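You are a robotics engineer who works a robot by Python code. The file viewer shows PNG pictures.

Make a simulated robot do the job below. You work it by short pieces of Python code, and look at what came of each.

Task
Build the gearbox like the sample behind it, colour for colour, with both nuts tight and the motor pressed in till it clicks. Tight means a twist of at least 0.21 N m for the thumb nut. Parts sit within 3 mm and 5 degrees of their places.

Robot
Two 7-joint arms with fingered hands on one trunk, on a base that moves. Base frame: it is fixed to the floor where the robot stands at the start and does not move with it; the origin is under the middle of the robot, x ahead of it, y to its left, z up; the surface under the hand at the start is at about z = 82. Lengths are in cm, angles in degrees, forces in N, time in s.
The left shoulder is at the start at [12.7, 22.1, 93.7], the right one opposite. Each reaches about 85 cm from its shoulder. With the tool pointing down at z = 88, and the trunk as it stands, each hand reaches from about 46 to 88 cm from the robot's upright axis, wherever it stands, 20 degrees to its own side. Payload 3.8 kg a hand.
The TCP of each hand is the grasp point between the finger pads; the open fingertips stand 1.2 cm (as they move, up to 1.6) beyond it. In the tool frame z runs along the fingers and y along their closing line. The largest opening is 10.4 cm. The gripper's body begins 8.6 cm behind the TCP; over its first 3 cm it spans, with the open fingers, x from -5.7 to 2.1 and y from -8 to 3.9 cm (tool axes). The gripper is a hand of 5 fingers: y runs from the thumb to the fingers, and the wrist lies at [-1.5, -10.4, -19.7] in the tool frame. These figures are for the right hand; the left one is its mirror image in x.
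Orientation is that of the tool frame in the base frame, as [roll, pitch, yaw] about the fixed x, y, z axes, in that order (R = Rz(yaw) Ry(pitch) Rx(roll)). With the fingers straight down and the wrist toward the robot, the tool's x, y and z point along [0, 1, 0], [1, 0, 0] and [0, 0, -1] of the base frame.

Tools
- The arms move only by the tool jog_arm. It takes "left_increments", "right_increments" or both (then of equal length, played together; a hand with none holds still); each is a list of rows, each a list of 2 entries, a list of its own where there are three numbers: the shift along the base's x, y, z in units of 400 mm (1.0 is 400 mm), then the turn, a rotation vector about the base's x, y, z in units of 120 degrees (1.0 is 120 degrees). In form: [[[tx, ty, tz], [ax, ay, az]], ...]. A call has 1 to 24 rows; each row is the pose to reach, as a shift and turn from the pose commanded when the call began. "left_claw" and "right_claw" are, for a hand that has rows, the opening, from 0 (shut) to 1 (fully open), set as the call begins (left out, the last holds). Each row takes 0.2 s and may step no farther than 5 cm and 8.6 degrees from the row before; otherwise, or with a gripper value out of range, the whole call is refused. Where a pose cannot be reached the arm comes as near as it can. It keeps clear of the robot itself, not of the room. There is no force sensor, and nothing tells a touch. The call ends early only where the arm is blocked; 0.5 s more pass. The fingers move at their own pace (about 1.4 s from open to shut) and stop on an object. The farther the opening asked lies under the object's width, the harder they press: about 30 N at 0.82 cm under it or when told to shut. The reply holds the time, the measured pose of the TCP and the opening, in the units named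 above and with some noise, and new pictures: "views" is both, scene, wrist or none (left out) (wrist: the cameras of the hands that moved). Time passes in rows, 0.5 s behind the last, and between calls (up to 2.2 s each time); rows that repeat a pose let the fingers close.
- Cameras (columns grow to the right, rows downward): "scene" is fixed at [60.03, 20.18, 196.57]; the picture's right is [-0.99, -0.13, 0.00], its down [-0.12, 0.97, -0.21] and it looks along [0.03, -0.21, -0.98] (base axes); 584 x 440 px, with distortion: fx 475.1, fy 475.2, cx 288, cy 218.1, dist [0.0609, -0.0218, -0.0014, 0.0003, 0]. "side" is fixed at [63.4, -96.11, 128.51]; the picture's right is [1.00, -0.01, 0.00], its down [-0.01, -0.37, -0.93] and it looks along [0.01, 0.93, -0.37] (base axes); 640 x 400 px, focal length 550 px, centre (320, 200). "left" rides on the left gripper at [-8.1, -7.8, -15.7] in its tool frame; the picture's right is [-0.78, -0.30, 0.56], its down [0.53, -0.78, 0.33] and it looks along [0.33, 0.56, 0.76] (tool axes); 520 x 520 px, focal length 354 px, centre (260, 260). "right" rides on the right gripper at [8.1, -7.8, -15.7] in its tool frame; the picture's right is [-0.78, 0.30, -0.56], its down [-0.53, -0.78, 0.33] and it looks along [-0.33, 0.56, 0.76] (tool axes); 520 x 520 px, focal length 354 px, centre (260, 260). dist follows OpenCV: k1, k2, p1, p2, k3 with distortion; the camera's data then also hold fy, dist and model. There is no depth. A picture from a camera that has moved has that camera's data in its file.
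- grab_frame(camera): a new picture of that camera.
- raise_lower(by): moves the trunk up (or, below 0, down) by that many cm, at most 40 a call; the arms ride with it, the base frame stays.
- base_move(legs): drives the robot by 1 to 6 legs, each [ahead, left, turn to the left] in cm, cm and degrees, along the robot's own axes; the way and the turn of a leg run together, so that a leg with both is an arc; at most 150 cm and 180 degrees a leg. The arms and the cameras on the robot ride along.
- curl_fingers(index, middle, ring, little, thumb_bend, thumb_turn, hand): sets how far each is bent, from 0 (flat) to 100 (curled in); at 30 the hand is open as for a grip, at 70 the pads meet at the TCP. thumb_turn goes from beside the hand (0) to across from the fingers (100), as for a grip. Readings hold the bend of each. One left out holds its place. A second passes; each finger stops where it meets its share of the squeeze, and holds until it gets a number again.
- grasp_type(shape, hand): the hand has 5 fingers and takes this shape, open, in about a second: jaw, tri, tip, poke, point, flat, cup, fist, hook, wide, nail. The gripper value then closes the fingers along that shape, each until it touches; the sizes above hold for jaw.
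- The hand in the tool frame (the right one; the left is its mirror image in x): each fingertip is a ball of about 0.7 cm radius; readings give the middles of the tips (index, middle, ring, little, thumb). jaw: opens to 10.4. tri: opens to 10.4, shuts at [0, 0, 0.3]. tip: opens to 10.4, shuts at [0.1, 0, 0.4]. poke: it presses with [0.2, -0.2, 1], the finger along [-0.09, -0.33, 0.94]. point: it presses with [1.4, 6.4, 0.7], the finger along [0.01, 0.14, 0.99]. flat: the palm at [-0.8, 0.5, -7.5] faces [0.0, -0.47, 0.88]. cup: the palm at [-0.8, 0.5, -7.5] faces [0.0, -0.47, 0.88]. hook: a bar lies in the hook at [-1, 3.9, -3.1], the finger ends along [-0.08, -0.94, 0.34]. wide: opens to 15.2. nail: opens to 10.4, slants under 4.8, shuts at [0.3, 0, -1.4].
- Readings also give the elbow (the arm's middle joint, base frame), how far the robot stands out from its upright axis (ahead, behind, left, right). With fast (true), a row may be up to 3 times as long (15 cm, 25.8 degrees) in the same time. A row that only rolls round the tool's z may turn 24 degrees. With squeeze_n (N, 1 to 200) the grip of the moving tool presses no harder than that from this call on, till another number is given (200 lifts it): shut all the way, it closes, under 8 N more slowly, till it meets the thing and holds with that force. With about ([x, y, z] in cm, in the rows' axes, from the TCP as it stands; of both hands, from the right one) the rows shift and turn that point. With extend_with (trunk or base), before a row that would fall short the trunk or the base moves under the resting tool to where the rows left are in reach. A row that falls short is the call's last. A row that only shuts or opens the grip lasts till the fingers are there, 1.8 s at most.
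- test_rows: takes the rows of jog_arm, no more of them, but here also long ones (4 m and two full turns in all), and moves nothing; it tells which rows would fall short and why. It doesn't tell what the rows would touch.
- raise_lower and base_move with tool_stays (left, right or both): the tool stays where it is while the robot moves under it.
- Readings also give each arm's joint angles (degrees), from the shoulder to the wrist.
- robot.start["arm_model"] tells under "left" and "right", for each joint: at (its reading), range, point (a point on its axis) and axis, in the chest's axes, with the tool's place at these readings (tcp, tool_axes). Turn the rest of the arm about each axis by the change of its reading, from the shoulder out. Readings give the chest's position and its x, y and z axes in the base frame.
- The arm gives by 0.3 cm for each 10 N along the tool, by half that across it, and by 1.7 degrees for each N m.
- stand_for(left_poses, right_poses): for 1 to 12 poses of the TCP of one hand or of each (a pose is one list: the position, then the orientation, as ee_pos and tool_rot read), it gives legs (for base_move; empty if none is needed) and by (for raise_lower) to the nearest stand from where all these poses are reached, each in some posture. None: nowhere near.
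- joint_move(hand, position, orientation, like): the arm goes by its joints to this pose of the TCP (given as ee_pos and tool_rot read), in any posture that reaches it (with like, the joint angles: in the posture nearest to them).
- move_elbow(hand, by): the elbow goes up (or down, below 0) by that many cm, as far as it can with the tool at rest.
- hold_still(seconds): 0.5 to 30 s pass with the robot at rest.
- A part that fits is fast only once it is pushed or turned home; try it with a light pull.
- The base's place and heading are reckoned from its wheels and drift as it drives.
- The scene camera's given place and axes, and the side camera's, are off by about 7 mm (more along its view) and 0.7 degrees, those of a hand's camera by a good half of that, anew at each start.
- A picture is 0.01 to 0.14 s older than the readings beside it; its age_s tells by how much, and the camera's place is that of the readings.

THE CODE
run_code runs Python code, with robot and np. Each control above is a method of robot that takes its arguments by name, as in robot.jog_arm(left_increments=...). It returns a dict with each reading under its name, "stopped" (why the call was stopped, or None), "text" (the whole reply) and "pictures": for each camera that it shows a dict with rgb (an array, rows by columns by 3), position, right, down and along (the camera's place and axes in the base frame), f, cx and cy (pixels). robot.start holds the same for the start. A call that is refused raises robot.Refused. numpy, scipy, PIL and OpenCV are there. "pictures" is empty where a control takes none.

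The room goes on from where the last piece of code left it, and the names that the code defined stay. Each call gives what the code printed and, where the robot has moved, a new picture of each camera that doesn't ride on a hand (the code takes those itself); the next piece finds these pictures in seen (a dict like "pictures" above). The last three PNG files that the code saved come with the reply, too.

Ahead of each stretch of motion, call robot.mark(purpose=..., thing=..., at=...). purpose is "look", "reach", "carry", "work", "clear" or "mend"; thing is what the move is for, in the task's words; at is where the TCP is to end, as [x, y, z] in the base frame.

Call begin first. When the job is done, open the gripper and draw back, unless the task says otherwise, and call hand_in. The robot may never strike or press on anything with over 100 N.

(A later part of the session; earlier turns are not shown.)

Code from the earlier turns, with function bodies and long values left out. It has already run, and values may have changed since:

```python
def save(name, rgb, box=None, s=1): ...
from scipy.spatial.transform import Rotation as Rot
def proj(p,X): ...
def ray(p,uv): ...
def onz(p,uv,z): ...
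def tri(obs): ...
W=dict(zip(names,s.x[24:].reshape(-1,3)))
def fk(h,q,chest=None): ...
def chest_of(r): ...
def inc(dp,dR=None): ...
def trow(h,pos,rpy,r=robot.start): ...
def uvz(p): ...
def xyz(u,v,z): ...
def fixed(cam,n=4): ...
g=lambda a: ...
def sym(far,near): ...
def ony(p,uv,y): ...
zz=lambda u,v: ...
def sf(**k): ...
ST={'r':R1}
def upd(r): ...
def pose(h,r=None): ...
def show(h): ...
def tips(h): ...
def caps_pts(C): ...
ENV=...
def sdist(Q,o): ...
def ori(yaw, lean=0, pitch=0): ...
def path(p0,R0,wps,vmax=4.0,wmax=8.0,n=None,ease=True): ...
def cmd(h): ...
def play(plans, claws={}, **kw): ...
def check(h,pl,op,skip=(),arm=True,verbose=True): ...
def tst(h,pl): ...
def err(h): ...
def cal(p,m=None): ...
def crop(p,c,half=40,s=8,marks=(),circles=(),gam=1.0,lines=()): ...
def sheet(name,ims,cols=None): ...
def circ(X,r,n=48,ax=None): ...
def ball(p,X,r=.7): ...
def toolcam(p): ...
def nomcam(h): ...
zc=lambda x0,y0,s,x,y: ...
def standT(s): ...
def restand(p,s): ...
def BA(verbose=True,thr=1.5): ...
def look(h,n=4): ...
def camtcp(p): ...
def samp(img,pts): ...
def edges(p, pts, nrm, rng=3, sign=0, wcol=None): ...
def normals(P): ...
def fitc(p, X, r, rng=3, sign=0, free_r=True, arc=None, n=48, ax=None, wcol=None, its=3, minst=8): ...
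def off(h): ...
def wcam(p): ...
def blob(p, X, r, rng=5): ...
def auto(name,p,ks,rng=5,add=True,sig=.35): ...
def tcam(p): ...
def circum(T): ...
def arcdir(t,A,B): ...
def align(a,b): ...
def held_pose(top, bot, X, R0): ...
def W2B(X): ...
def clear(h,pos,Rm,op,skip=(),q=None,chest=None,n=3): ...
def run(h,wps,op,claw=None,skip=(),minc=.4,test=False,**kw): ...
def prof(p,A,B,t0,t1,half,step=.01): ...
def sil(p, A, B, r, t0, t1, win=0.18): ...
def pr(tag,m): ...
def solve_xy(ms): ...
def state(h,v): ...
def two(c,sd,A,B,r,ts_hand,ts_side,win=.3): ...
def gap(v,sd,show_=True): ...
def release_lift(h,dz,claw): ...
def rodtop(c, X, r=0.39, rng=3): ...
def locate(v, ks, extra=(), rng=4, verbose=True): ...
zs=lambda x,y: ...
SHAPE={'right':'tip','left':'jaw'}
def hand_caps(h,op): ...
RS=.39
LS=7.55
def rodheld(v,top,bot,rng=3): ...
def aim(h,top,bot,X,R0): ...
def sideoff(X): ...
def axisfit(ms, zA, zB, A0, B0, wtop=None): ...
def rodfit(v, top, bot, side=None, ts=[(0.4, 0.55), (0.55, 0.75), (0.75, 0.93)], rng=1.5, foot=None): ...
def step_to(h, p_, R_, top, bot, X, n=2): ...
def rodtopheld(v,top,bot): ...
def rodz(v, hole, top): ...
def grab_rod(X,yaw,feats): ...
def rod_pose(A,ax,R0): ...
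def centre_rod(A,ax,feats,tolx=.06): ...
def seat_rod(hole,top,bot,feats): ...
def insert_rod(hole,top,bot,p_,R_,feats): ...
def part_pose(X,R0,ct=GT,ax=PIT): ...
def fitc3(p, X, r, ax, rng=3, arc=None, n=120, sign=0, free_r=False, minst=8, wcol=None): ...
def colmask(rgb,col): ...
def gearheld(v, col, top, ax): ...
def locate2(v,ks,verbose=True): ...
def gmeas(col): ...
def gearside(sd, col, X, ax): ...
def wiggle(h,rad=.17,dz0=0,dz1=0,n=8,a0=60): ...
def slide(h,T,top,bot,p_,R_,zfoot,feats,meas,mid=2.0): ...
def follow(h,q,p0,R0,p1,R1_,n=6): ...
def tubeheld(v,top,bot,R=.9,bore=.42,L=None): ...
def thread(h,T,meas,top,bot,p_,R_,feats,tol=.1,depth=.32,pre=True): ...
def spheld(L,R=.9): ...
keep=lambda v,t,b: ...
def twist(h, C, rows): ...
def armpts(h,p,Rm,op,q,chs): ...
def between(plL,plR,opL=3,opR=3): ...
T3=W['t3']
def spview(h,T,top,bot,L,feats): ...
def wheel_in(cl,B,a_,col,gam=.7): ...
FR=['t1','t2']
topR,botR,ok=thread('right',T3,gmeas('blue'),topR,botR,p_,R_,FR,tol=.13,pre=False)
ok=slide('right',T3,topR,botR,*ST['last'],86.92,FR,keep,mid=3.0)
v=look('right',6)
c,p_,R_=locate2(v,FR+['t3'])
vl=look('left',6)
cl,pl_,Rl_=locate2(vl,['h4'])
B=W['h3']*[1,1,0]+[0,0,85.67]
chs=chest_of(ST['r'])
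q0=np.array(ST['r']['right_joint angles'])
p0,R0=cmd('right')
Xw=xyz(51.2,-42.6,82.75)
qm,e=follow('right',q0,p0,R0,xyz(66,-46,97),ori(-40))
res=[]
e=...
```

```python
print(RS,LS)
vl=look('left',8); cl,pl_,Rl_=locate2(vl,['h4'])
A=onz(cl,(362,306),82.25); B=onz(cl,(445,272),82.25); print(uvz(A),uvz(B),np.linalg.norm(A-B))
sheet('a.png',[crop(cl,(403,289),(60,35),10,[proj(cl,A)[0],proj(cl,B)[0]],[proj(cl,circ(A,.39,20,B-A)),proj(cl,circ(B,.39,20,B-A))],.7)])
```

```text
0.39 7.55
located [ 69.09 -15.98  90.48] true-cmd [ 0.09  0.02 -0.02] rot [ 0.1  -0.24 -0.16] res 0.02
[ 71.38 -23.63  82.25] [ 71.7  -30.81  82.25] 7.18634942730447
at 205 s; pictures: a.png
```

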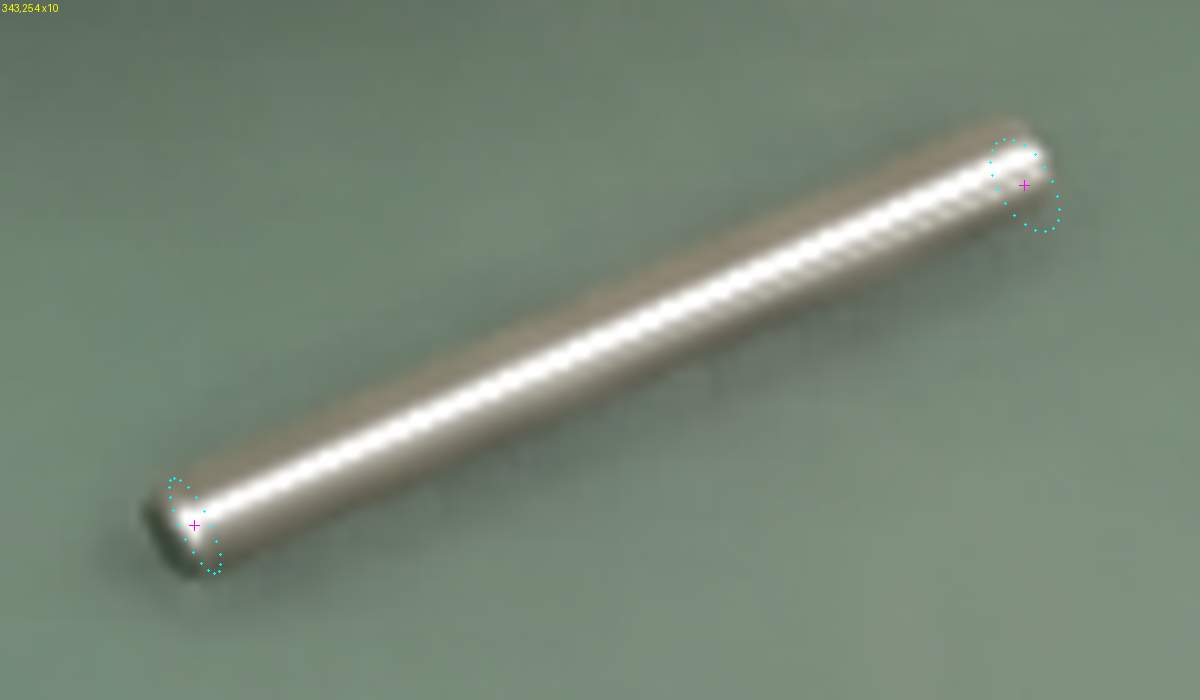

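```python
A=onz(cl,zc(343,254,10,168,538),82.25); B=onz(cl,zc(343,254,10,1025,168),82.25)
for it in range(2):
    m1=sil(cl,A,B,.39,.08,.35); m2=sil(cl,A,B,.39,.65,.92); k=np.polyfit([m1['t'],m2['t']],[m1['d'],m2['d']],1)
    A=onz(cl,proj(cl,A+m1['n']*k[1])[0],82.25); B=onz(cl,proj(cl,B+m2['n']*(k[0]+k[1]))[0],82.25)
print(uvz(A),uvz(B),np.linalg.norm(A-B),m1['r'],m2['r'])
SA,SB=A,B; sdir=(B-A)/np.linalg.norm(B-A); q_=uvz(sdir); syaw=np.degrees(np.arctan2(q_[0],-q_[1])); print('yaw',syaw)
ENV['lying']=(71.0,72.2,-31,-23.3,80,82.7); ENV['holder']=(76.2,81.8,-40,-22.5,80,84.6)
robot.mark(purpose='reach',thing='shaft',at=(A+sdir*1.8).tolist())
upd(robot.grasp_type(shape='nail',hand='left')); SHAPE['left']='nail'; tips('left')
AL=27; Rs=ori(syaw,-AL); Ps=A+sdir*1.8
hov=Ps+[0,0,3.5]+Rs@np.array([.3,0,0])
p0,R0=cmd('right')
plR=path(p0,R0,[(p0+[0,0,2.5],R0),(p0+xyz(-.3,0,5.5),R0),(xyz(81,-28,97),ori(-10)),(xyz(64,-47,97),ori(-10))],vmax=3.6)
p0,R0=cmd('left')
plL=[(p0,R0)]*6+path(p0,R0,[(hov+xyz(0,1,2),Rs),(hov,Rs)],vmax=2)
check('right',plR,3.8); check('left',plL,[10,8,7,6,5,4,3,2]); between(plL,plR,8,3.8); print(len(plR),len(plL)); tst('right',plR)
```

```text
[ 71.14 -23.38  82.25] [ 71.36 -30.82  82.25] 7.449542369804175 0.40455320717996657 0.3789028357065685
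yaw 1.7443432722305623
[[-0.04, 5.79, 0.16], [0.93, -0.38, -4.42], [2.48, -0.71, -5.58], [3.64, -0.81, -6.19], [0.05, -5.86, 0.16]] [32.0, 92.0, 95.0, 96.0, 33.0, 97.0]
rows 13 ik err 0.0 q end [ 145.  103. -106.  131. -104.   85. -142.] worst [(1.42, 't3', 'index', 0), (2.48, 'wall', 'middle', 1), (3.65, 'wall', 'middle', 2)]
rows 13 ik err 0.0 q end [101.  14. -93. 104.  45. -67. 111.] worst [(2.03, 'lying', 'index', 12), (2.87, 'lying', 'index', 11), (3.63, 'holder', 'index', 10)]
between arms (5.1, 'cam', 'cam', 8)
13 13
every row is in reach
at 208 s; pictures: scene, side
```

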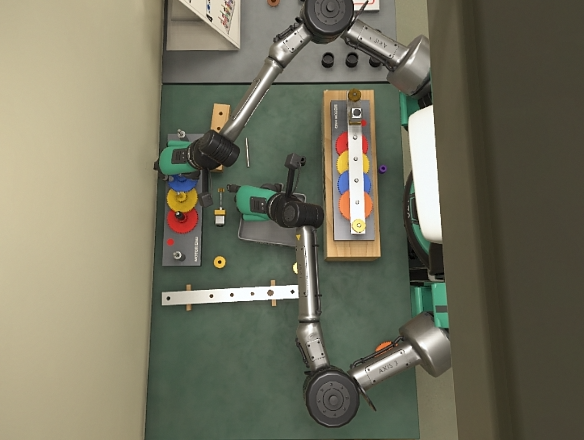

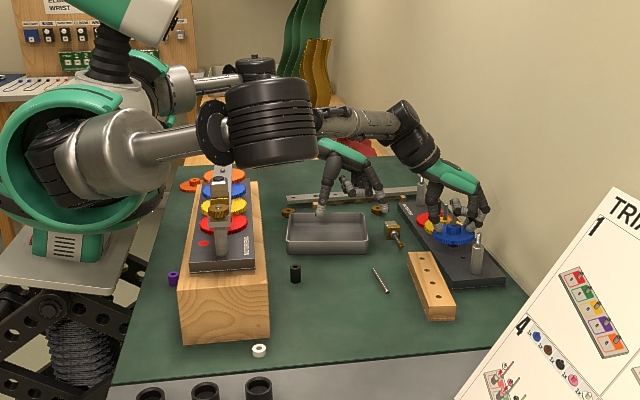

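```python
A=onz(cl,zc(343,254,10,168,535),82.25); B=onz(cl,zc(343,254,10,1030,162),82.25); print(uvz(A),uvz(B),np.linalg.norm(A-B))
SA,SB=A,B; sdir=(B-A)/np.linalg.norm(B-A); q_=uvz(sdir); syaw=np.degrees(np.arctan2(q_[0],-q_[1])); print('yaw',syaw)
Rs=ori(syaw,-AL); Ps=A+sdir*1.8; hov=Ps+[0,0,2.6]+Rs@np.array([.3,0,0])
p0,R0=cmd('left'); plL=[(p0,R0)]*6+path(p0,R0,[(hov+xyz(0,1,2.5),Rs),(hov,Rs)],vmax=2)
check('left',plL,[10,8,7,6,5,4,3,2]); between(plL,plR,8,3.8)
play({'left':plL,'right':plR},{'left':.19},squeeze_n=5); show('left'); show('right'); tips('left')
vl=look('left',8); cl=wcam(vl); save('a.png',vl['rgb'],s=2)
sd=fixed('side',8); sheet('b.png',[crop(sd,proj(sd,hov)[0]+[0,-10],45,10,[],[],.7)])
```

```text
[ 71.37 -23.4   82.25] [ 71.87 -30.96  82.25] 7.569814431236302
yaw 3.7187521992465493
rows 13 ik err 0.0 q end [100.  13. -94. 103.  43. -68. 113.] worst [(1.3, 'lying', 'index', 12), (2.17, 'lying', 'index', 11), (3.03, 'holder', 'index', 10)]
between arms (4.8, 'cam', 'cam', 8)
left t 213.2 uvz [ 71.64 -24.93  84.63] rot [-179.7, 27.0, 101.3] open 1.99 elbow uvz [ 57.6   17.43 104.23] q [101.2, 13.3, -94.6, 103.1, 43.9, -67.8, 113.2]
right t 213.2 uvz [ 63.94 -47.25  96.84] rot [-179.9, -0.1, 87.6] open 3.77 elbow uvz [ 26.62 -59.94 102.62] q [149.5, 103.1, -110.2, 130.8, -104.5, 85.5, -142.7]
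[[-0.24, 1.72, -1.32], [0.99, -0.44, -4.73], [2.49, -0.76, -5.46], [3.64, -0.81, -6.19], [-0.18, -1.78, -1.56]] [72.0, 93.0, 95.0, 96.0, 50.0, 100.0]
at 213 s; pictures: scene, side, a.png, b.png
```

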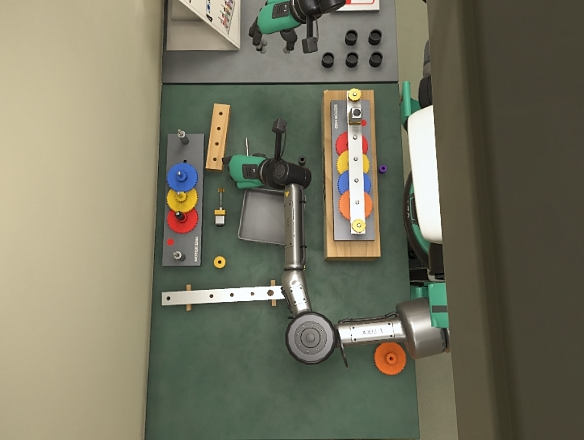

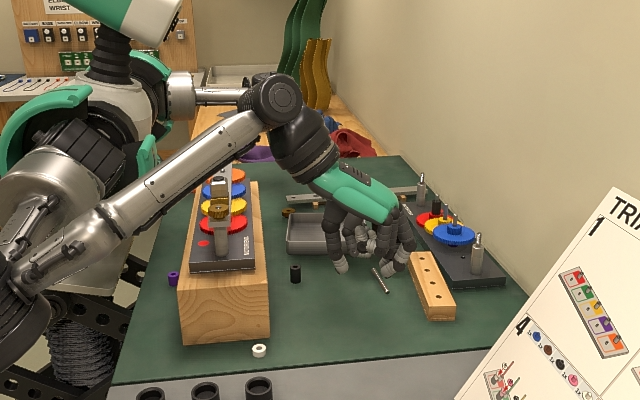

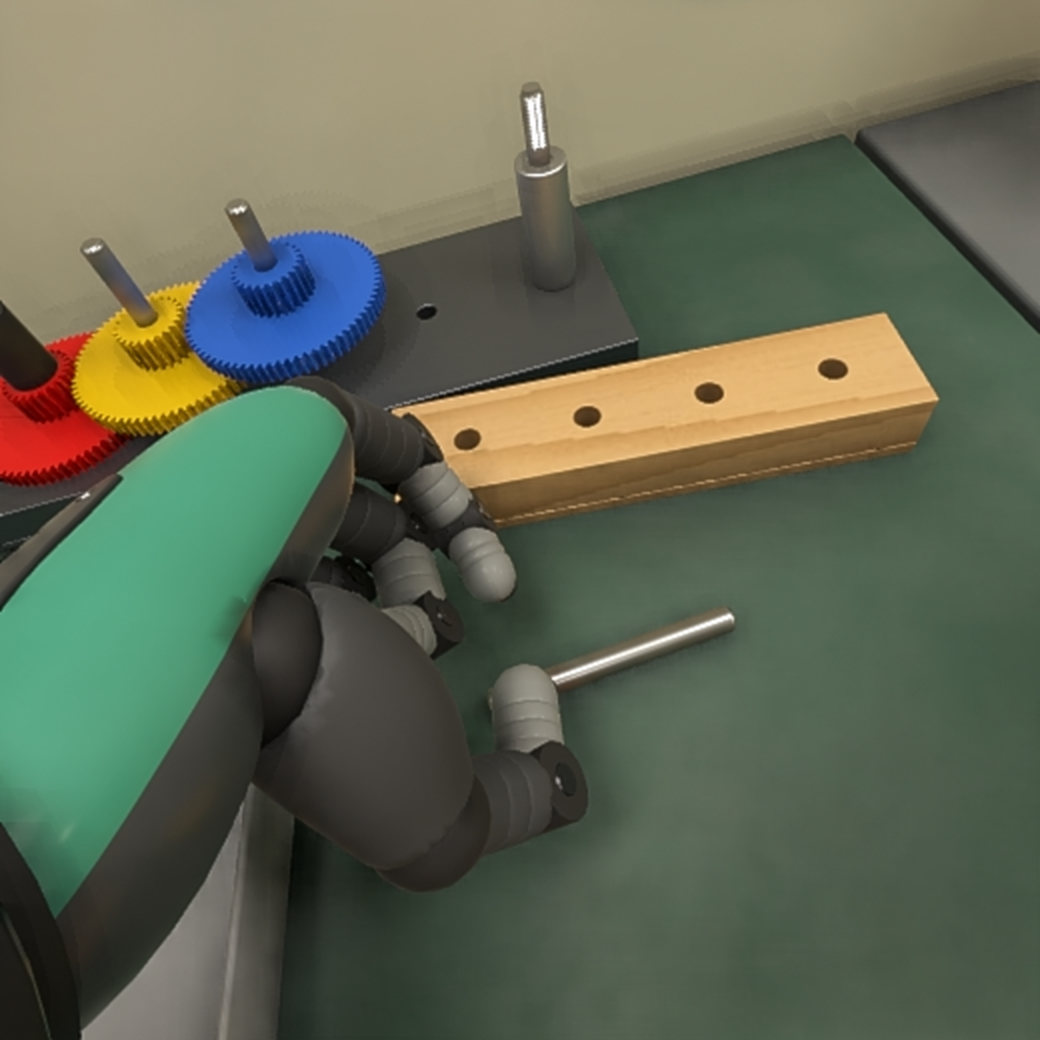

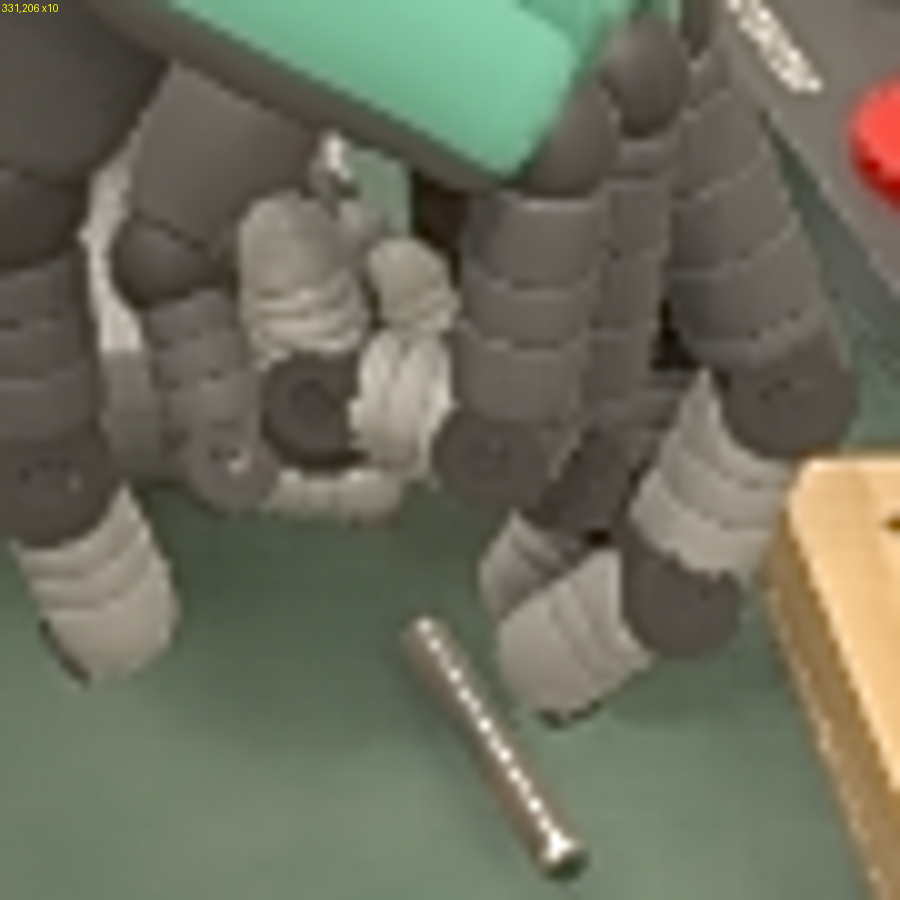

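```python
cl,pl_,Rl_=locate2(vl,['h4','t3','t2'])
t=tcam(vl)
def onplane(c,uv,n,d):
    r_=ray(c,uv); return c['position']+r_*(d-np.dot(n,c['position']))/np.dot(n,r_)
Ti=np.array([-.24,1.72,-1.32]); Tt=np.array([-.18,-1.78,-1.56])
def ball(c,X,r=.7,n=30): return proj(c,circ(X,r,n,X-c['position']))
sheet('a.png',[crop(t,(262,320),(50,55),7,[proj(t,Ti)[0],proj(t,Tt)[0]],[ball(t,Ti),ball(t,Tt)],.7),crop(cl,(310,330),(70,55),5,[proj(cl,SA)[0],proj(cl,SB)[0]],[proj(cl,circ(SB,.39,20,sdir))]+[proj(cl,[SA+sdir*s_+sg*.39*np.cross(sdir,ray(cl,proj(cl,SA+sdir*s_)[0]))/np.linalg.norm(np.cross(sdir,ray(cl,proj(cl,SA+sdir*s_)[0]))) for s_ in np.arange(0,7.5,.5) for sg in (-1,1)])],.7)])
```

```text
located [ 71.71 -24.87  84.64] true-cmd [ 0.24  0.06 -0.07] rot [ 0.06 -0.06  0.02] res 0.17
at 213 s; pictures: a.png
```

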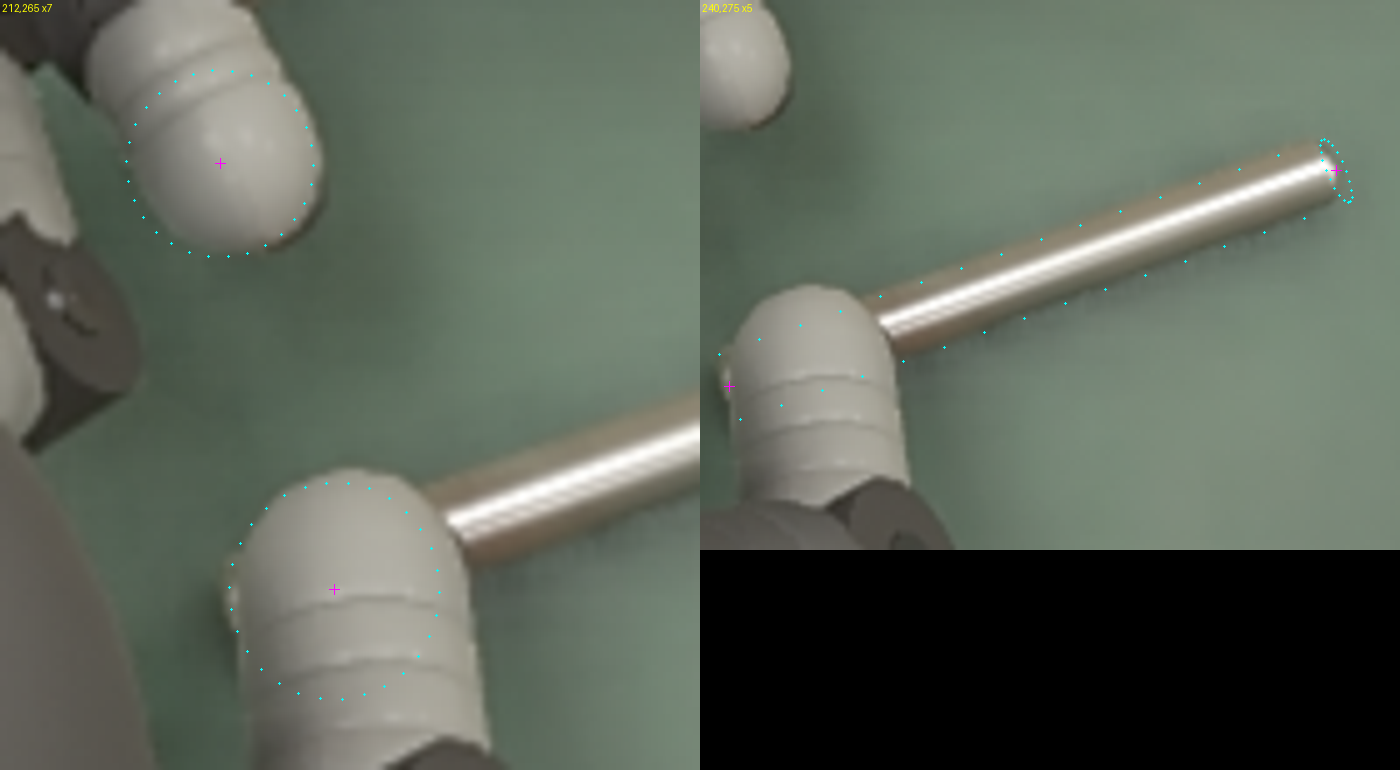

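```python
SA=SA+xyz(.04,.05,0); SB=SB+xyz(.04,.1,0)
Rs=ori(syaw); NM=np.array([-.28,.03,-1.4]); Ps=SA+sdir*2.7
pg=Ps-Rs@(NM*[1,1,0]); pg[2]=82.15; pg=pg-xyz(.2,.06,0)
robot.mark(purpose='reach',thing='shaft',at=pg.tolist())
p0,R0=cmd('left'); pl=path(p0,R0,[(pg+[0,0,.9],ori(syaw,-6)),(pg,Rs)],vmax=1.5,wmax=7)
check('left',pl,2,skip=('lying','table')); play({'left':pl}); show('left'); tips('left')
vl=look('left',8); cl,pl_,Rl_=locate2(vl,['h4','t3','studB']); t=tcam(vl)
def rodpts(c,A,B,r=.39,st=.5):
    d=(B-A)/np.linalg.norm(B-A); out=[]
    for s_ in np.arange(0,np.linalg.norm(B-A)+.01,st):
        X=A+d*s_; n=np.cross(d,X-c['position']); n/=np.linalg.norm(n); out+=[X+r*n,X-r*n]
    return proj(c,out)
print('pinch in tool',Rl_.T@(Ps-pl_))
sd=fixed('side',8)
sheet('a.png',[crop(cl,(275,325),(80,70),5,[proj(cl,SA)[0],proj(cl,SB)[0]],[rodpts(cl,SA,SB)],.7),crop(sd,proj(sd,Ps)[0]+[0,-10],30,10,[],[],.7)])
```

```text
rows 5 ik err 0.0 q end [106.  -6. -99.  83.  56. -85.  98.] worst [(0.99, 'holder', 'middle', 4), (1.19, 'holder', 'middle', 3), (1.54, 'holder', 'index', 2)]
left t 214.5 uvz [ 71.52 -25.84  82.24] rot [-180.0, 0.2, 101.2] open 1.99 elbow uvz [ 57.37   7.27 105.98] q [104.2, -5.7, -97.0, 83.4, 53.8, -86.0, 96.4]
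[[-0.24, 1.72, -1.32], [0.99, -0.44, -4.73], [2.49, -0.76, -5.46], [3.64, -0.81, -6.19], [-0.18, -1.78, -1.56]] [72.0, 93.0, 95.0, 96.0, 50.0, 100.0]
skip t3 0.54 [-0.36 -0.25  0.  ]
skip studB 0.44 [-0.23 -0.14  0.  ]
located [ 71.53 -25.67  82.12] true-cmd [ 0.19  0.16 -0.03] rot [-0.17 -0.12 -0.07] res 0.04
pinch in tool [-0.38  0.03 -0.13]
at 215 s; pictures: scene, side, a.png
```

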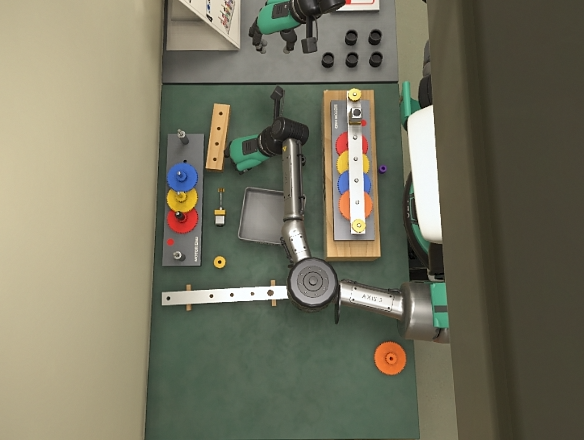

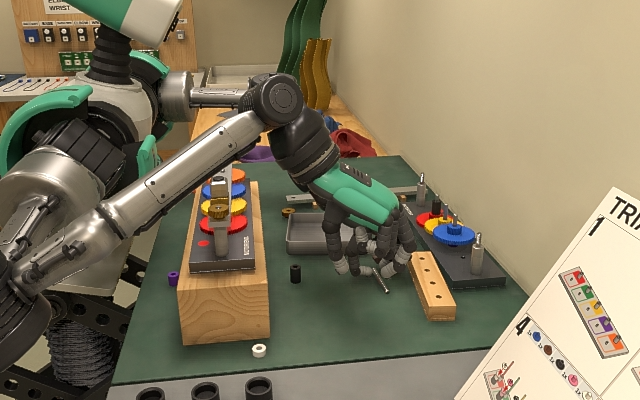

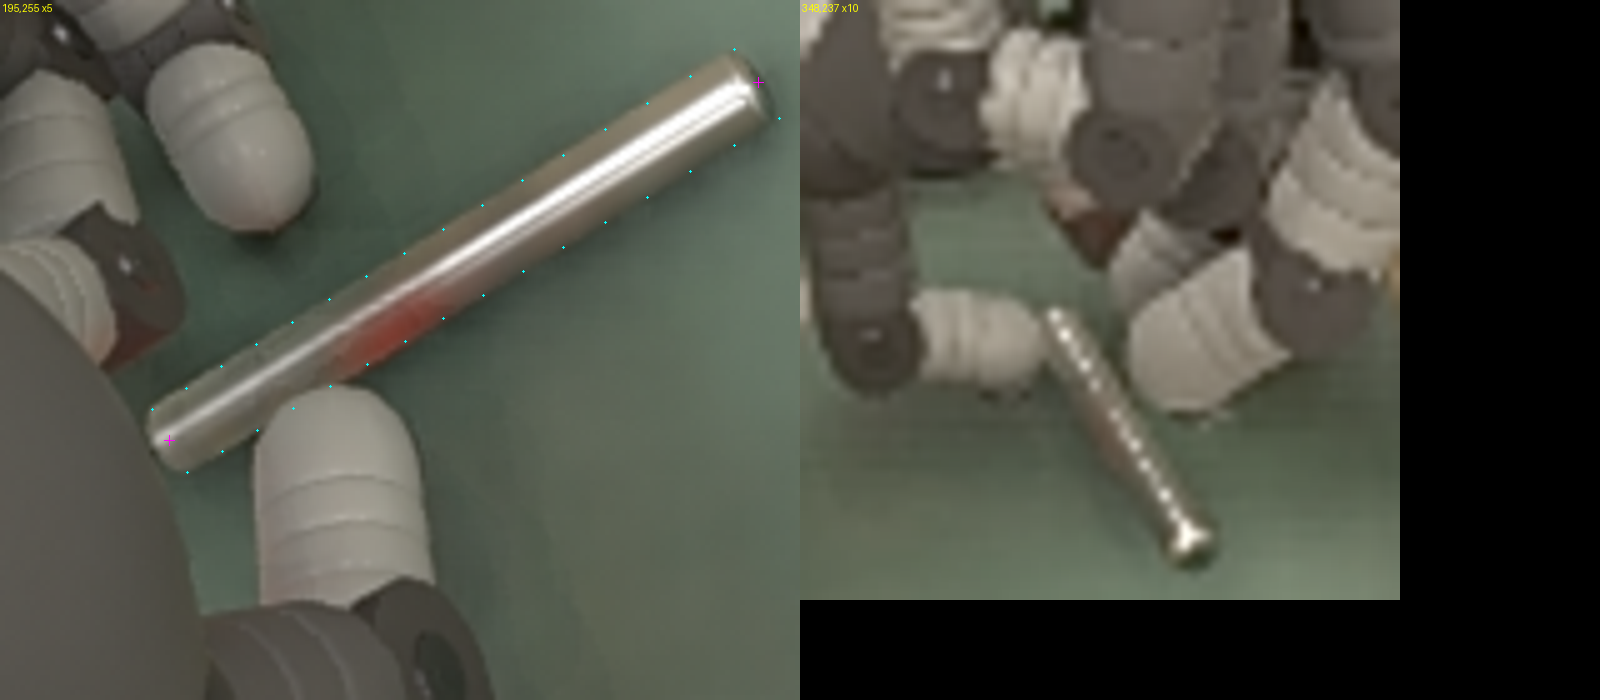

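```python
p0,R0=cmd('left')
play({'left':[(p0+[0,0,-z],R0) for z in [.45,.8,1.0,1.08]]})
v=look('left',2); c,p_,R_=locate2(v,['h4']); tips('left')
if (p_-cmd('left')[0])[2]<.07:
    play({'left':[(p0+[0,0,-1.3],R0)]}); v=look('left',2); c,p_,R_=locate2(v,['h4']); tips('left')
play({'left':[cmd('left')]},{'left':0},squeeze_n=5); show('left'); tips('left')
vl=look('left',8); cl,pl_,Rl_=locate2(vl,['h4'])
sd=fixed('side',8)
sheet('a.png',[crop(cl,(275,315),(80,70),5,[proj(cl,SA)[0],proj(cl,SB)[0]],[rodpts(cl,SA,SB)],.7),crop(sd,proj(sd,Ps)[0]+[0,-10],30,10,[],[],.7)])
```

```text
located [ 71.48 -25.77  81.34] true-cmd [0.14 0.06 0.27] rot [-0.29 -0.33 -0.08] res 0.04
[[-0.29, 1.74, -1.42], [0.99, -0.44, -4.73], [2.49, -0.76, -5.46], [3.64, -0.81, -6.19], [-0.18, -1.78, -1.56]] [72.0, 93.0, 95.0, 96.0, 50.0, 100.0]
left t 216.3 uvz [ 71.63 -25.89  81.28] rot [179.7, 0.5, 101.3] open 1.22 elbow uvz [ 57.37   8.03 102.77] q [97.6, -5.4, -92.4, 83.0, 46.5, -89.1, 93.6]
[[-0.25, 1.07, -1.36], [0.99, -0.44, -4.73], [2.49, -0.76, -5.46], [3.64, -0.81, -6.19], [-0.15, -1.3, -1.47]] [74.0, 93.0, 95.0, 96.0, 50.0, 100.0]
located [ 71.52 -25.76  81.34] true-cmd [0.18 0.07 0.27] rot [-0.33 -0.44 -0.02] res 0.04
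at 216 s; pictures: scene, side, a.png
```

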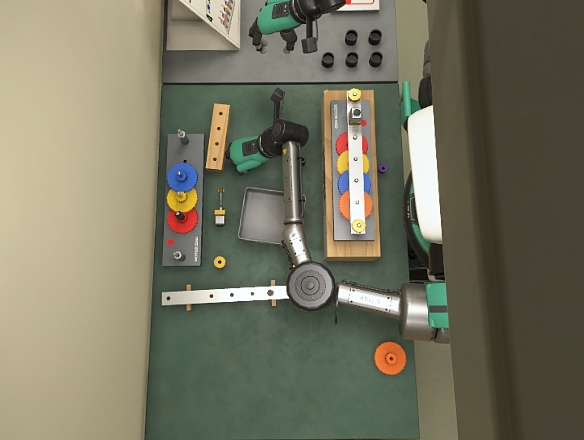

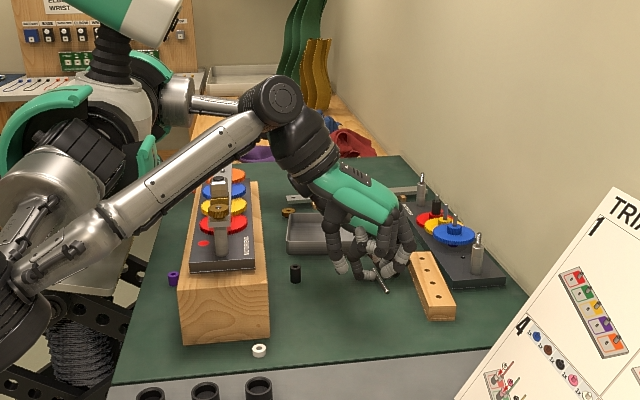

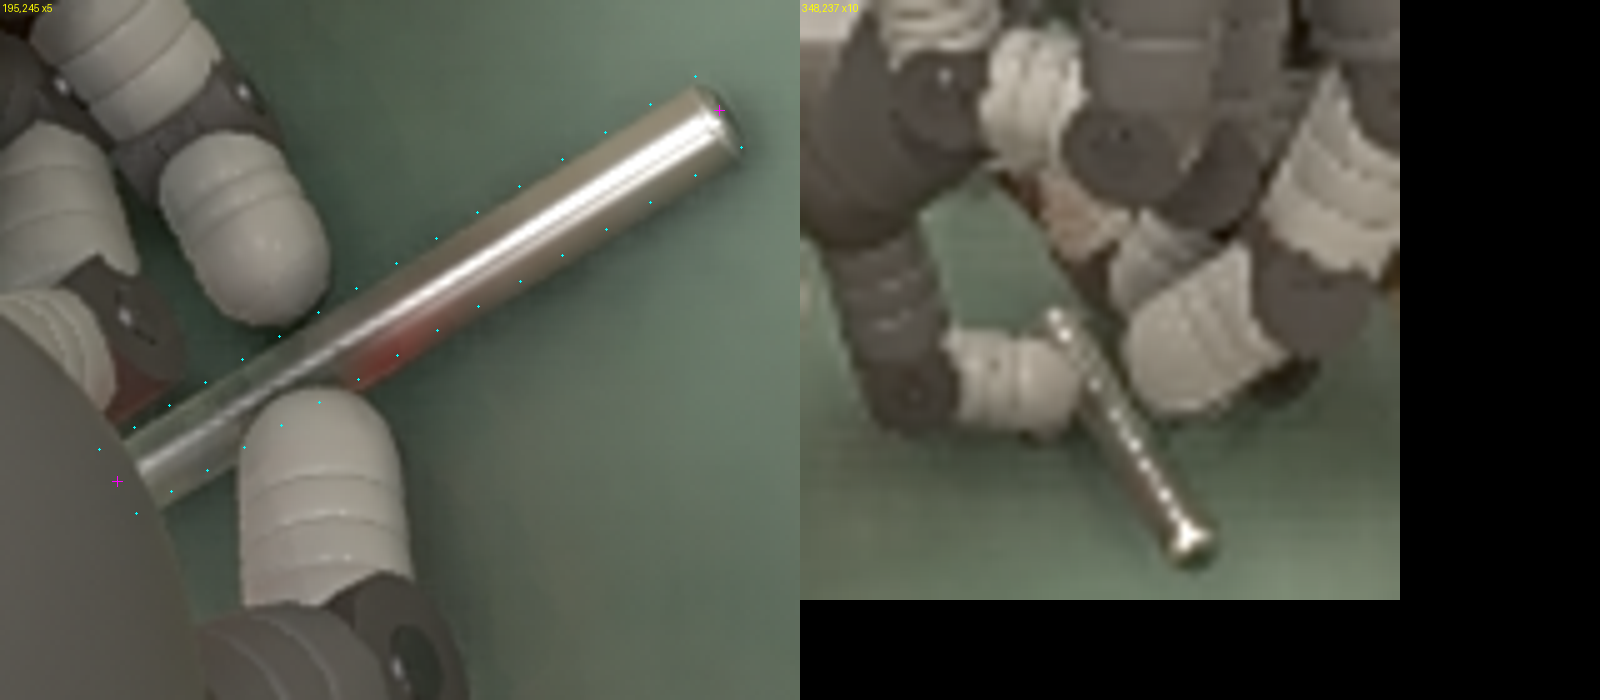

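```python
p0,R0=cmd('left')
play({'left':[(p0+[0,0,z],R0) for z in [.12,.2,.22]]},{'left':0},squeeze_n=5); show('left'); tips('left')
vl=look('left',8); cl,pl_,Rl_=locate2(vl,['h4'])
sd=fixed('side',8)
sheet('a.png',[crop(cl,(275,315),(80,70),5,[proj(cl,SA)[0],proj(cl,SB)[0]],[rodpts(cl,SA,SB)],.7),crop(sd,proj(sd,Ps)[0]+[0,-10],30,10,[],[],.7)])
```

```text
left t 217.4 uvz [ 71.43 -25.77  81.3 ] rot [179.9, 0.3, 101.3] open 0.43 elbow uvz [ 57.37   8.03 102.77] q [97.7, -5.4, -92.3, 83.1, 46.8, -89.3, 93.6]
[[-0.39, 0.78, -1.38], [0.86, -0.42, -5.3], [2.52, -0.68, -6.0], [3.62, -0.76, -6.55], [-0.3, -1.02, -1.55]] [75.0, 97.0, 98.0, 100.0, 50.0, 100.0]
located [ 71.43 -25.75  81.37] true-cmd [0.09 0.08 0.08] rot [-0.18 -0.22 -0.11] res 0.0
at 217 s; pictures: scene, side, a.png
```

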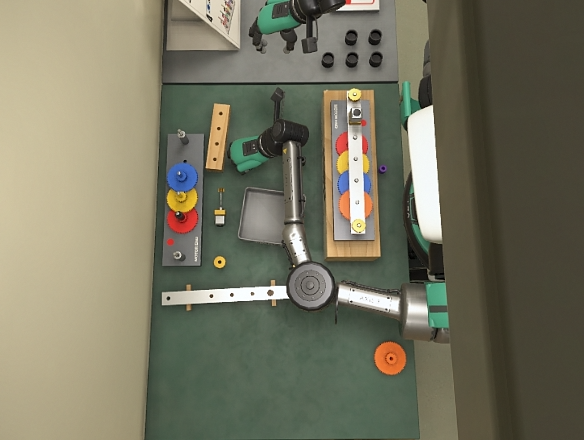

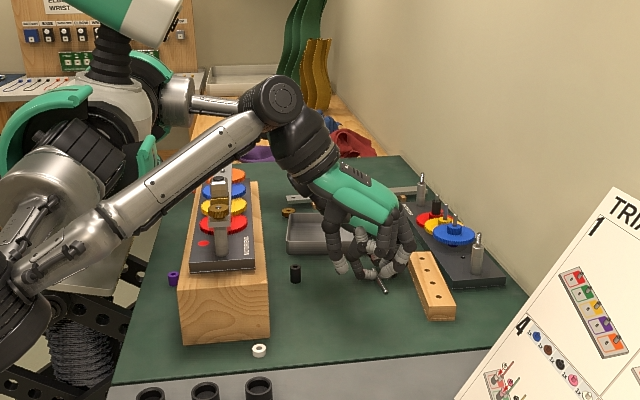

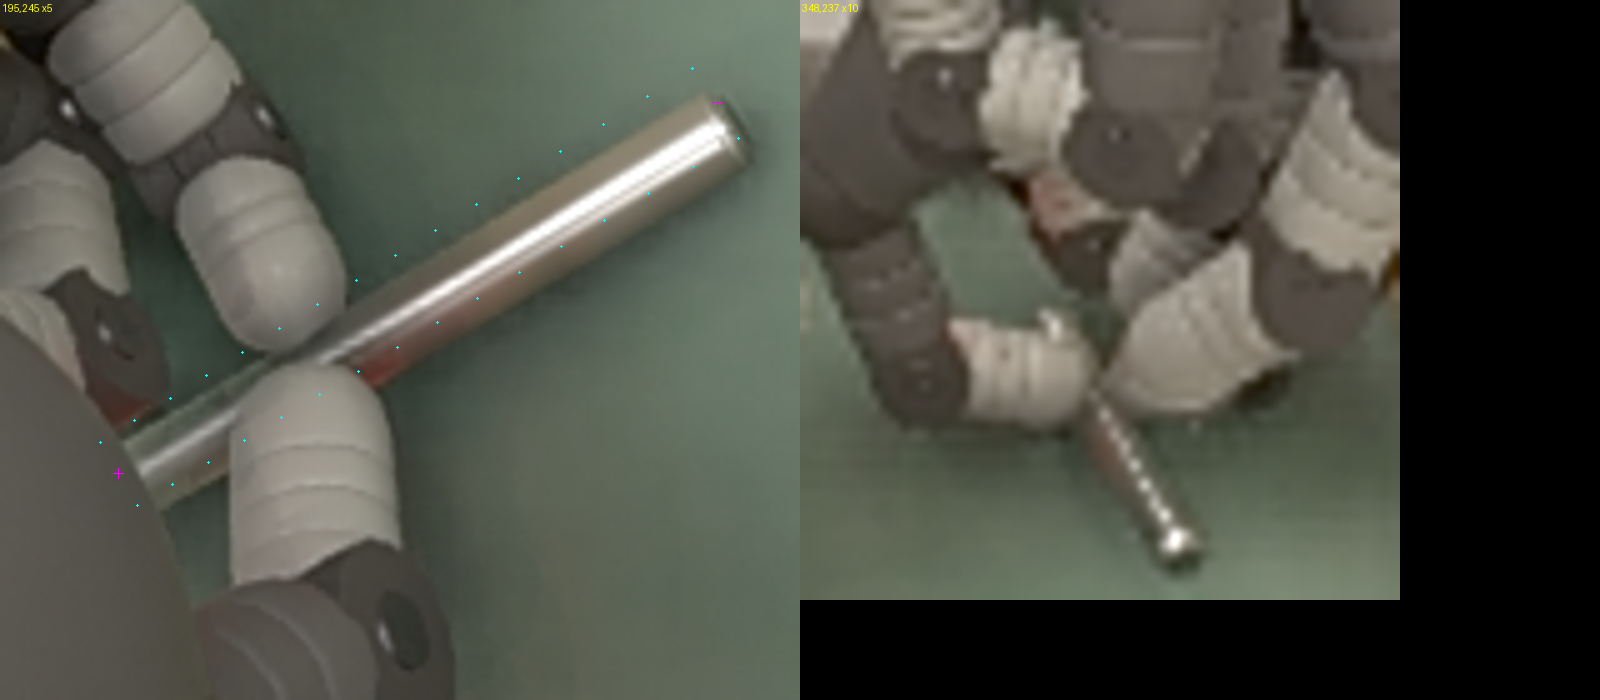

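```python
p0,R0=cmd('left'); robot.mark(purpose='carry',thing='shaft',at=(p0+[0,0,5]).tolist())
play({'left':[(p0+[0,0,.8],R0)]}); show('left'); tips('left')
vl=look('left',8); cl,pl_,Rl_=locate2(vl,['h4'])
sd=fixed('side',8)
sheet('a.png',[crop(cl,(275,315),(80,70),5,[proj(cl,SA)[0],proj(cl,SB)[0]],[rodpts(cl,SA,SB)],.7),crop(sd,proj(sd,Ps)[0]+[0,-10],30,10,[],[],.7)])
```

```text
left t 218.1 uvz [ 71.54 -25.83  82.01] rot [179.9, 0.2, 101.3] open 0.37 elbow uvz [ 57.23   7.87 102.98] q [98.2, -5.4, -91.6, 83.3, 47.2, -89.9, 93.1]
[[-0.44, 0.75, -1.39], [0.89, -0.27, -5.6], [2.52, -0.59, -6.48], [3.64, -0.64, -6.88], [-0.33, -1.17, -1.67]] [75.0, 99.0, 100.0, 100.0, 50.0, 100.0]
located [ 71.55 -25.73  82.03] true-cmd [ 0.2   0.1  -0.06] rot [-0.19 -0.24 -0.05] res 0.02
at 218 s; pictures: scene, side, a.png
```

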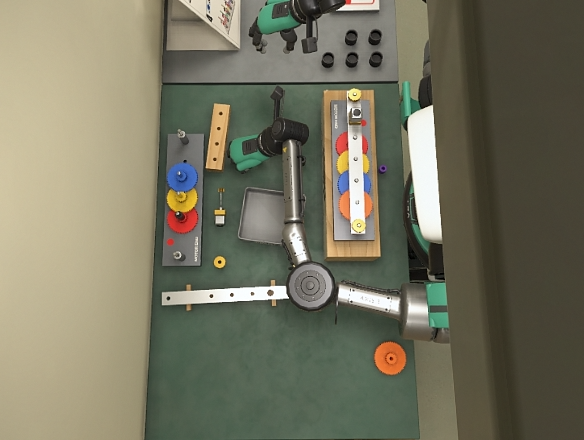

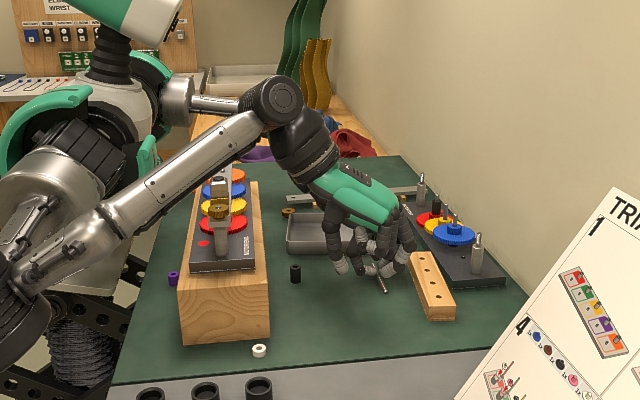

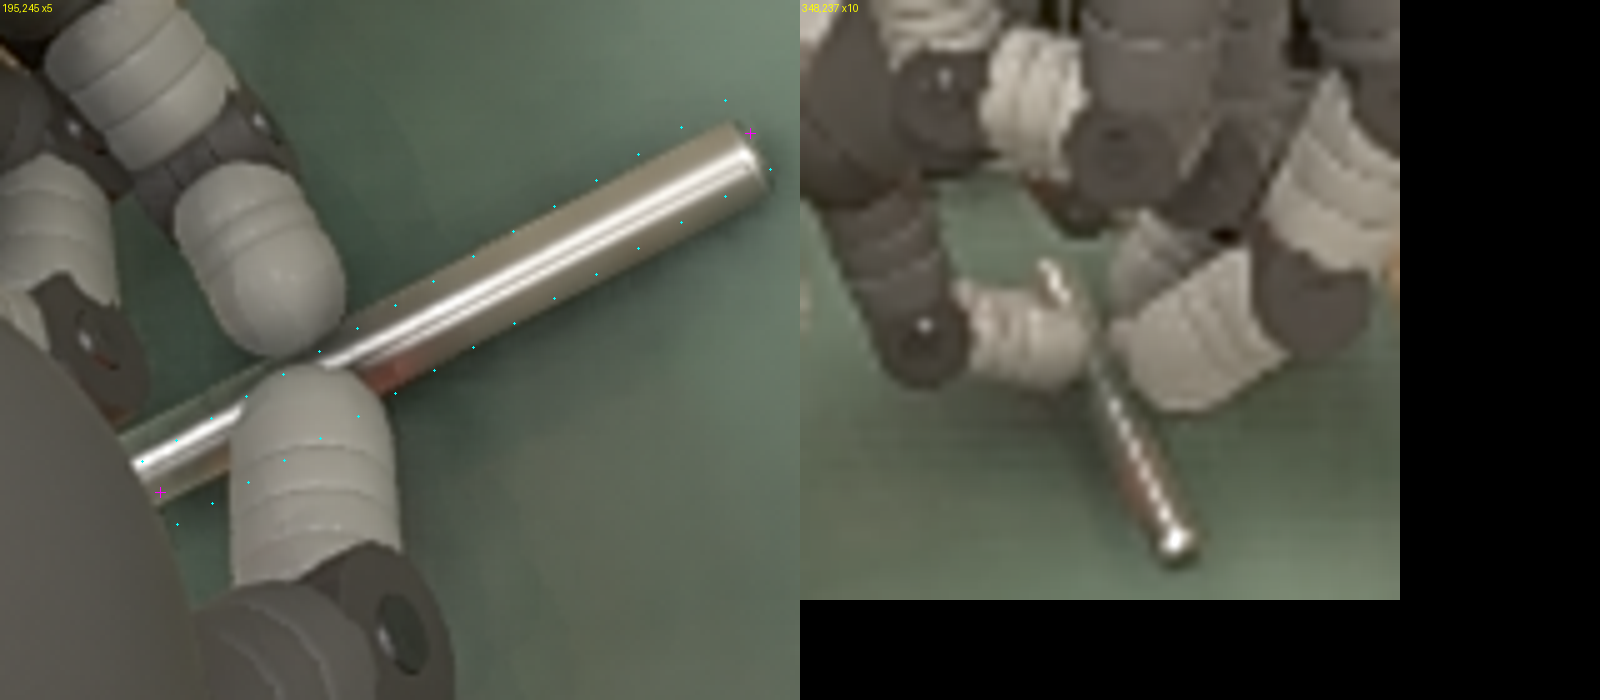

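```python
p0,R0=cmd('left')
play({'left':[(p0+[0,0,.8],R0)]}); show('left'); tips('left')
vl=look('left',8); cl,pl_,Rl_=locate2(vl,['h4'])
sd=fixed('side',8)
sheet('a.png',[crop(cl,(275,315),(80,70),5,[proj(cl,SA)[0],proj(cl,SB)[0]],[],.7),crop(sd,proj(sd,Ps)[0]+[0,-10],30,10,[],[],.7)])
```

```text
left t 218.8 uvz [ 71.47 -25.85  82.85] rot [179.9, 0.4, 101.2] open 0.37 elbow uvz [ 57.31   7.69 103.3 ] q [98.7, -5.3, -90.8, 83.6, 47.6, -90.6, 92.8]
[[-0.44, 0.75, -1.39], [0.89, -0.27, -5.6], [2.49, -0.48, -6.42], [3.66, -0.62, -6.98], [-0.33, -1.17, -1.67]] [75.0, 99.0, 100.0, 100.0, 50.0, 100.0]
located [ 71.43 -25.8   82.86] true-cmd [ 0.09  0.03 -0.03] rot [-0.23 -0.21  0.04] res 0.01
at 219 s; pictures: scene, side, a.png
```

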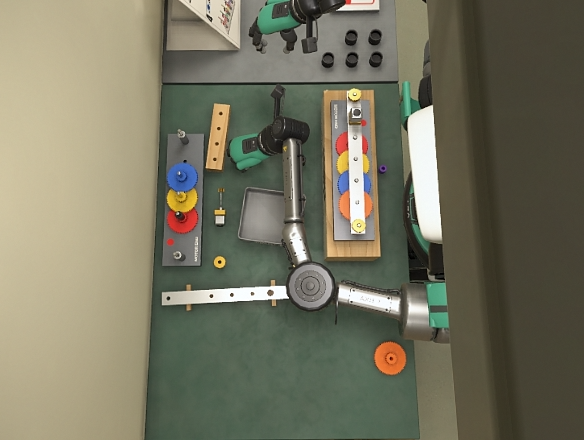

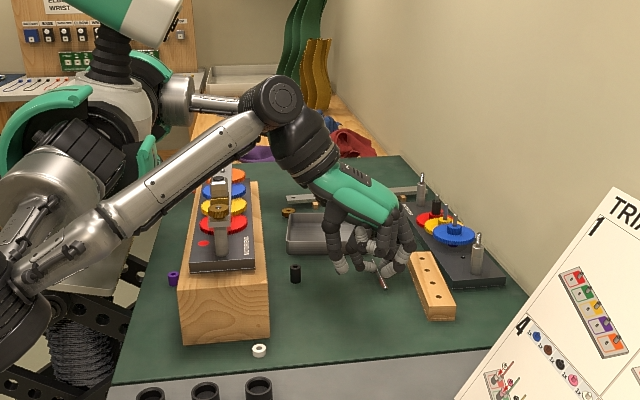

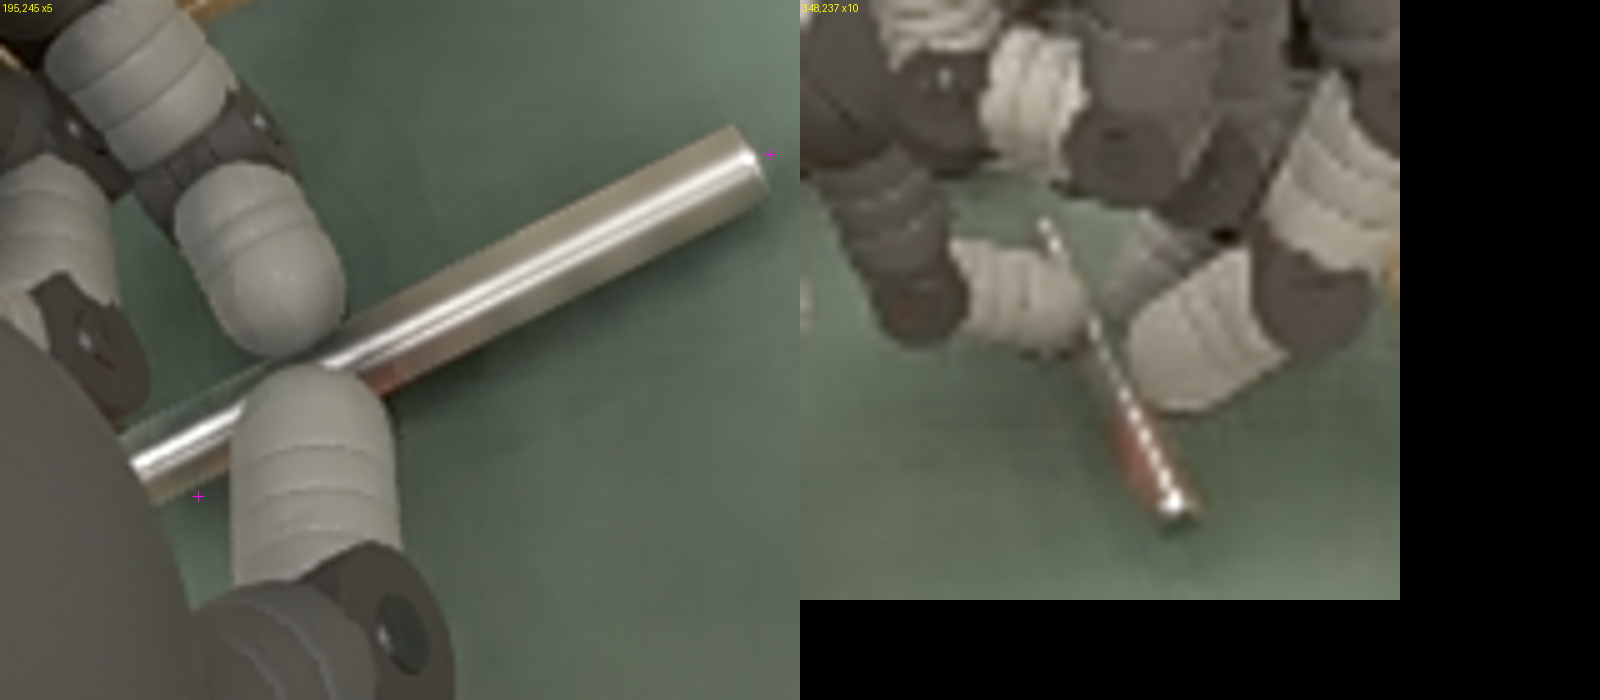

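```python
Xb,res=tri([(cl,zc(195,245,5,748,157)),(sd,zc(348,237,10,372,505))]); print(uvz(Xb),res)
eB=Rl_.T@(Xb-pl_); print('free end in tool',eB)
t=tcam(vl)
eP=onplane(t,zc(195,245,5,300,385),np.array([0,1.,0]),-.2); print('pinch',eP)
dL=(eB-eP)/np.linalg.norm(eB-eP); print(dL,np.linalg.norm(eB-eP),np.degrees(np.arcsin(dL[2])))
RLh=ori(0,-52); PH=xyz(69.5,-23.5,88.3); pLh=PH-RLh@eP
A_=pLh+RLh@eB; ax_=-RLh@dL; print('top',uvz(A_),'axis',uvz(ax_))
pRh,RRh=rod_pose(A_,ax_,ori(0,45)); print(uvz(pRh),Rot.from_matrix(RRh).as_euler('xyz',degrees=True))
SHAPE['right']='tip'
p0,R0=cmd('left'); plL=path(p0,R0,[(p0+[0,0,1.2],R0),(pLh+xyz(.8,-1,-1),ori(2,-22)),(pLh,RLh)],vmax=1.6,wmax=6.5)
p0,R0=cmd('right'); plR=path(p0,R0,[(pRh-ax_*8+xyz(-1,0,0),ori(-2,30)),(pRh-ax_*2.6,RRh)],n=len(plL)+1)
check('left',plL,.5,skip=('lying','table')); check('right',plR,[10,9,8,7,6,5,4,3,2]); between(plL,plR+[(pRh,RRh)],.5,2); print(len(plL),len(plR))
tst('left',plL); tst('right',plR)
```

```text
[ 71.52 -30.84  83.18] [array([0.3, 0.6]), array([ 0.2, -0.1])]
free end in tool [-5.04 -0.25 -0.3 ]
pinch [-0.14 -0.2  -1.1 ]
[-0.99 -0.01  0.16] 4.958075763426228 9.237430120252327
top [ 69.45 -27.14  91.67] axis [ 0.01  0.73 -0.68]
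[ 69.51 -26.7   91.19] [175.54 -47.24  97.45]
rows 11 ik err 0.0 q end [ 78.  28. -79. 116.  26. -53. 115.] worst [(1.62, 'tray', 'little', 10), (1.91, 'tray', 'little', 9), (2.0, 'holder', 'middle', 0)]
rows 12 ik err 0.0 q end [ 140.   96. -127.  131.  -87.   32. -129.] worst [(8.46, 'board', 'index', 0), (8.72, 'sbridge', 'wrist', 11), (9.18, 'block', 'thumb', 1)]
between arms (2.4, 'thumb', 'thumb', 12)
11 12
every row is in reach
every row is in reach
at 219 s; pictures: scene, side
```

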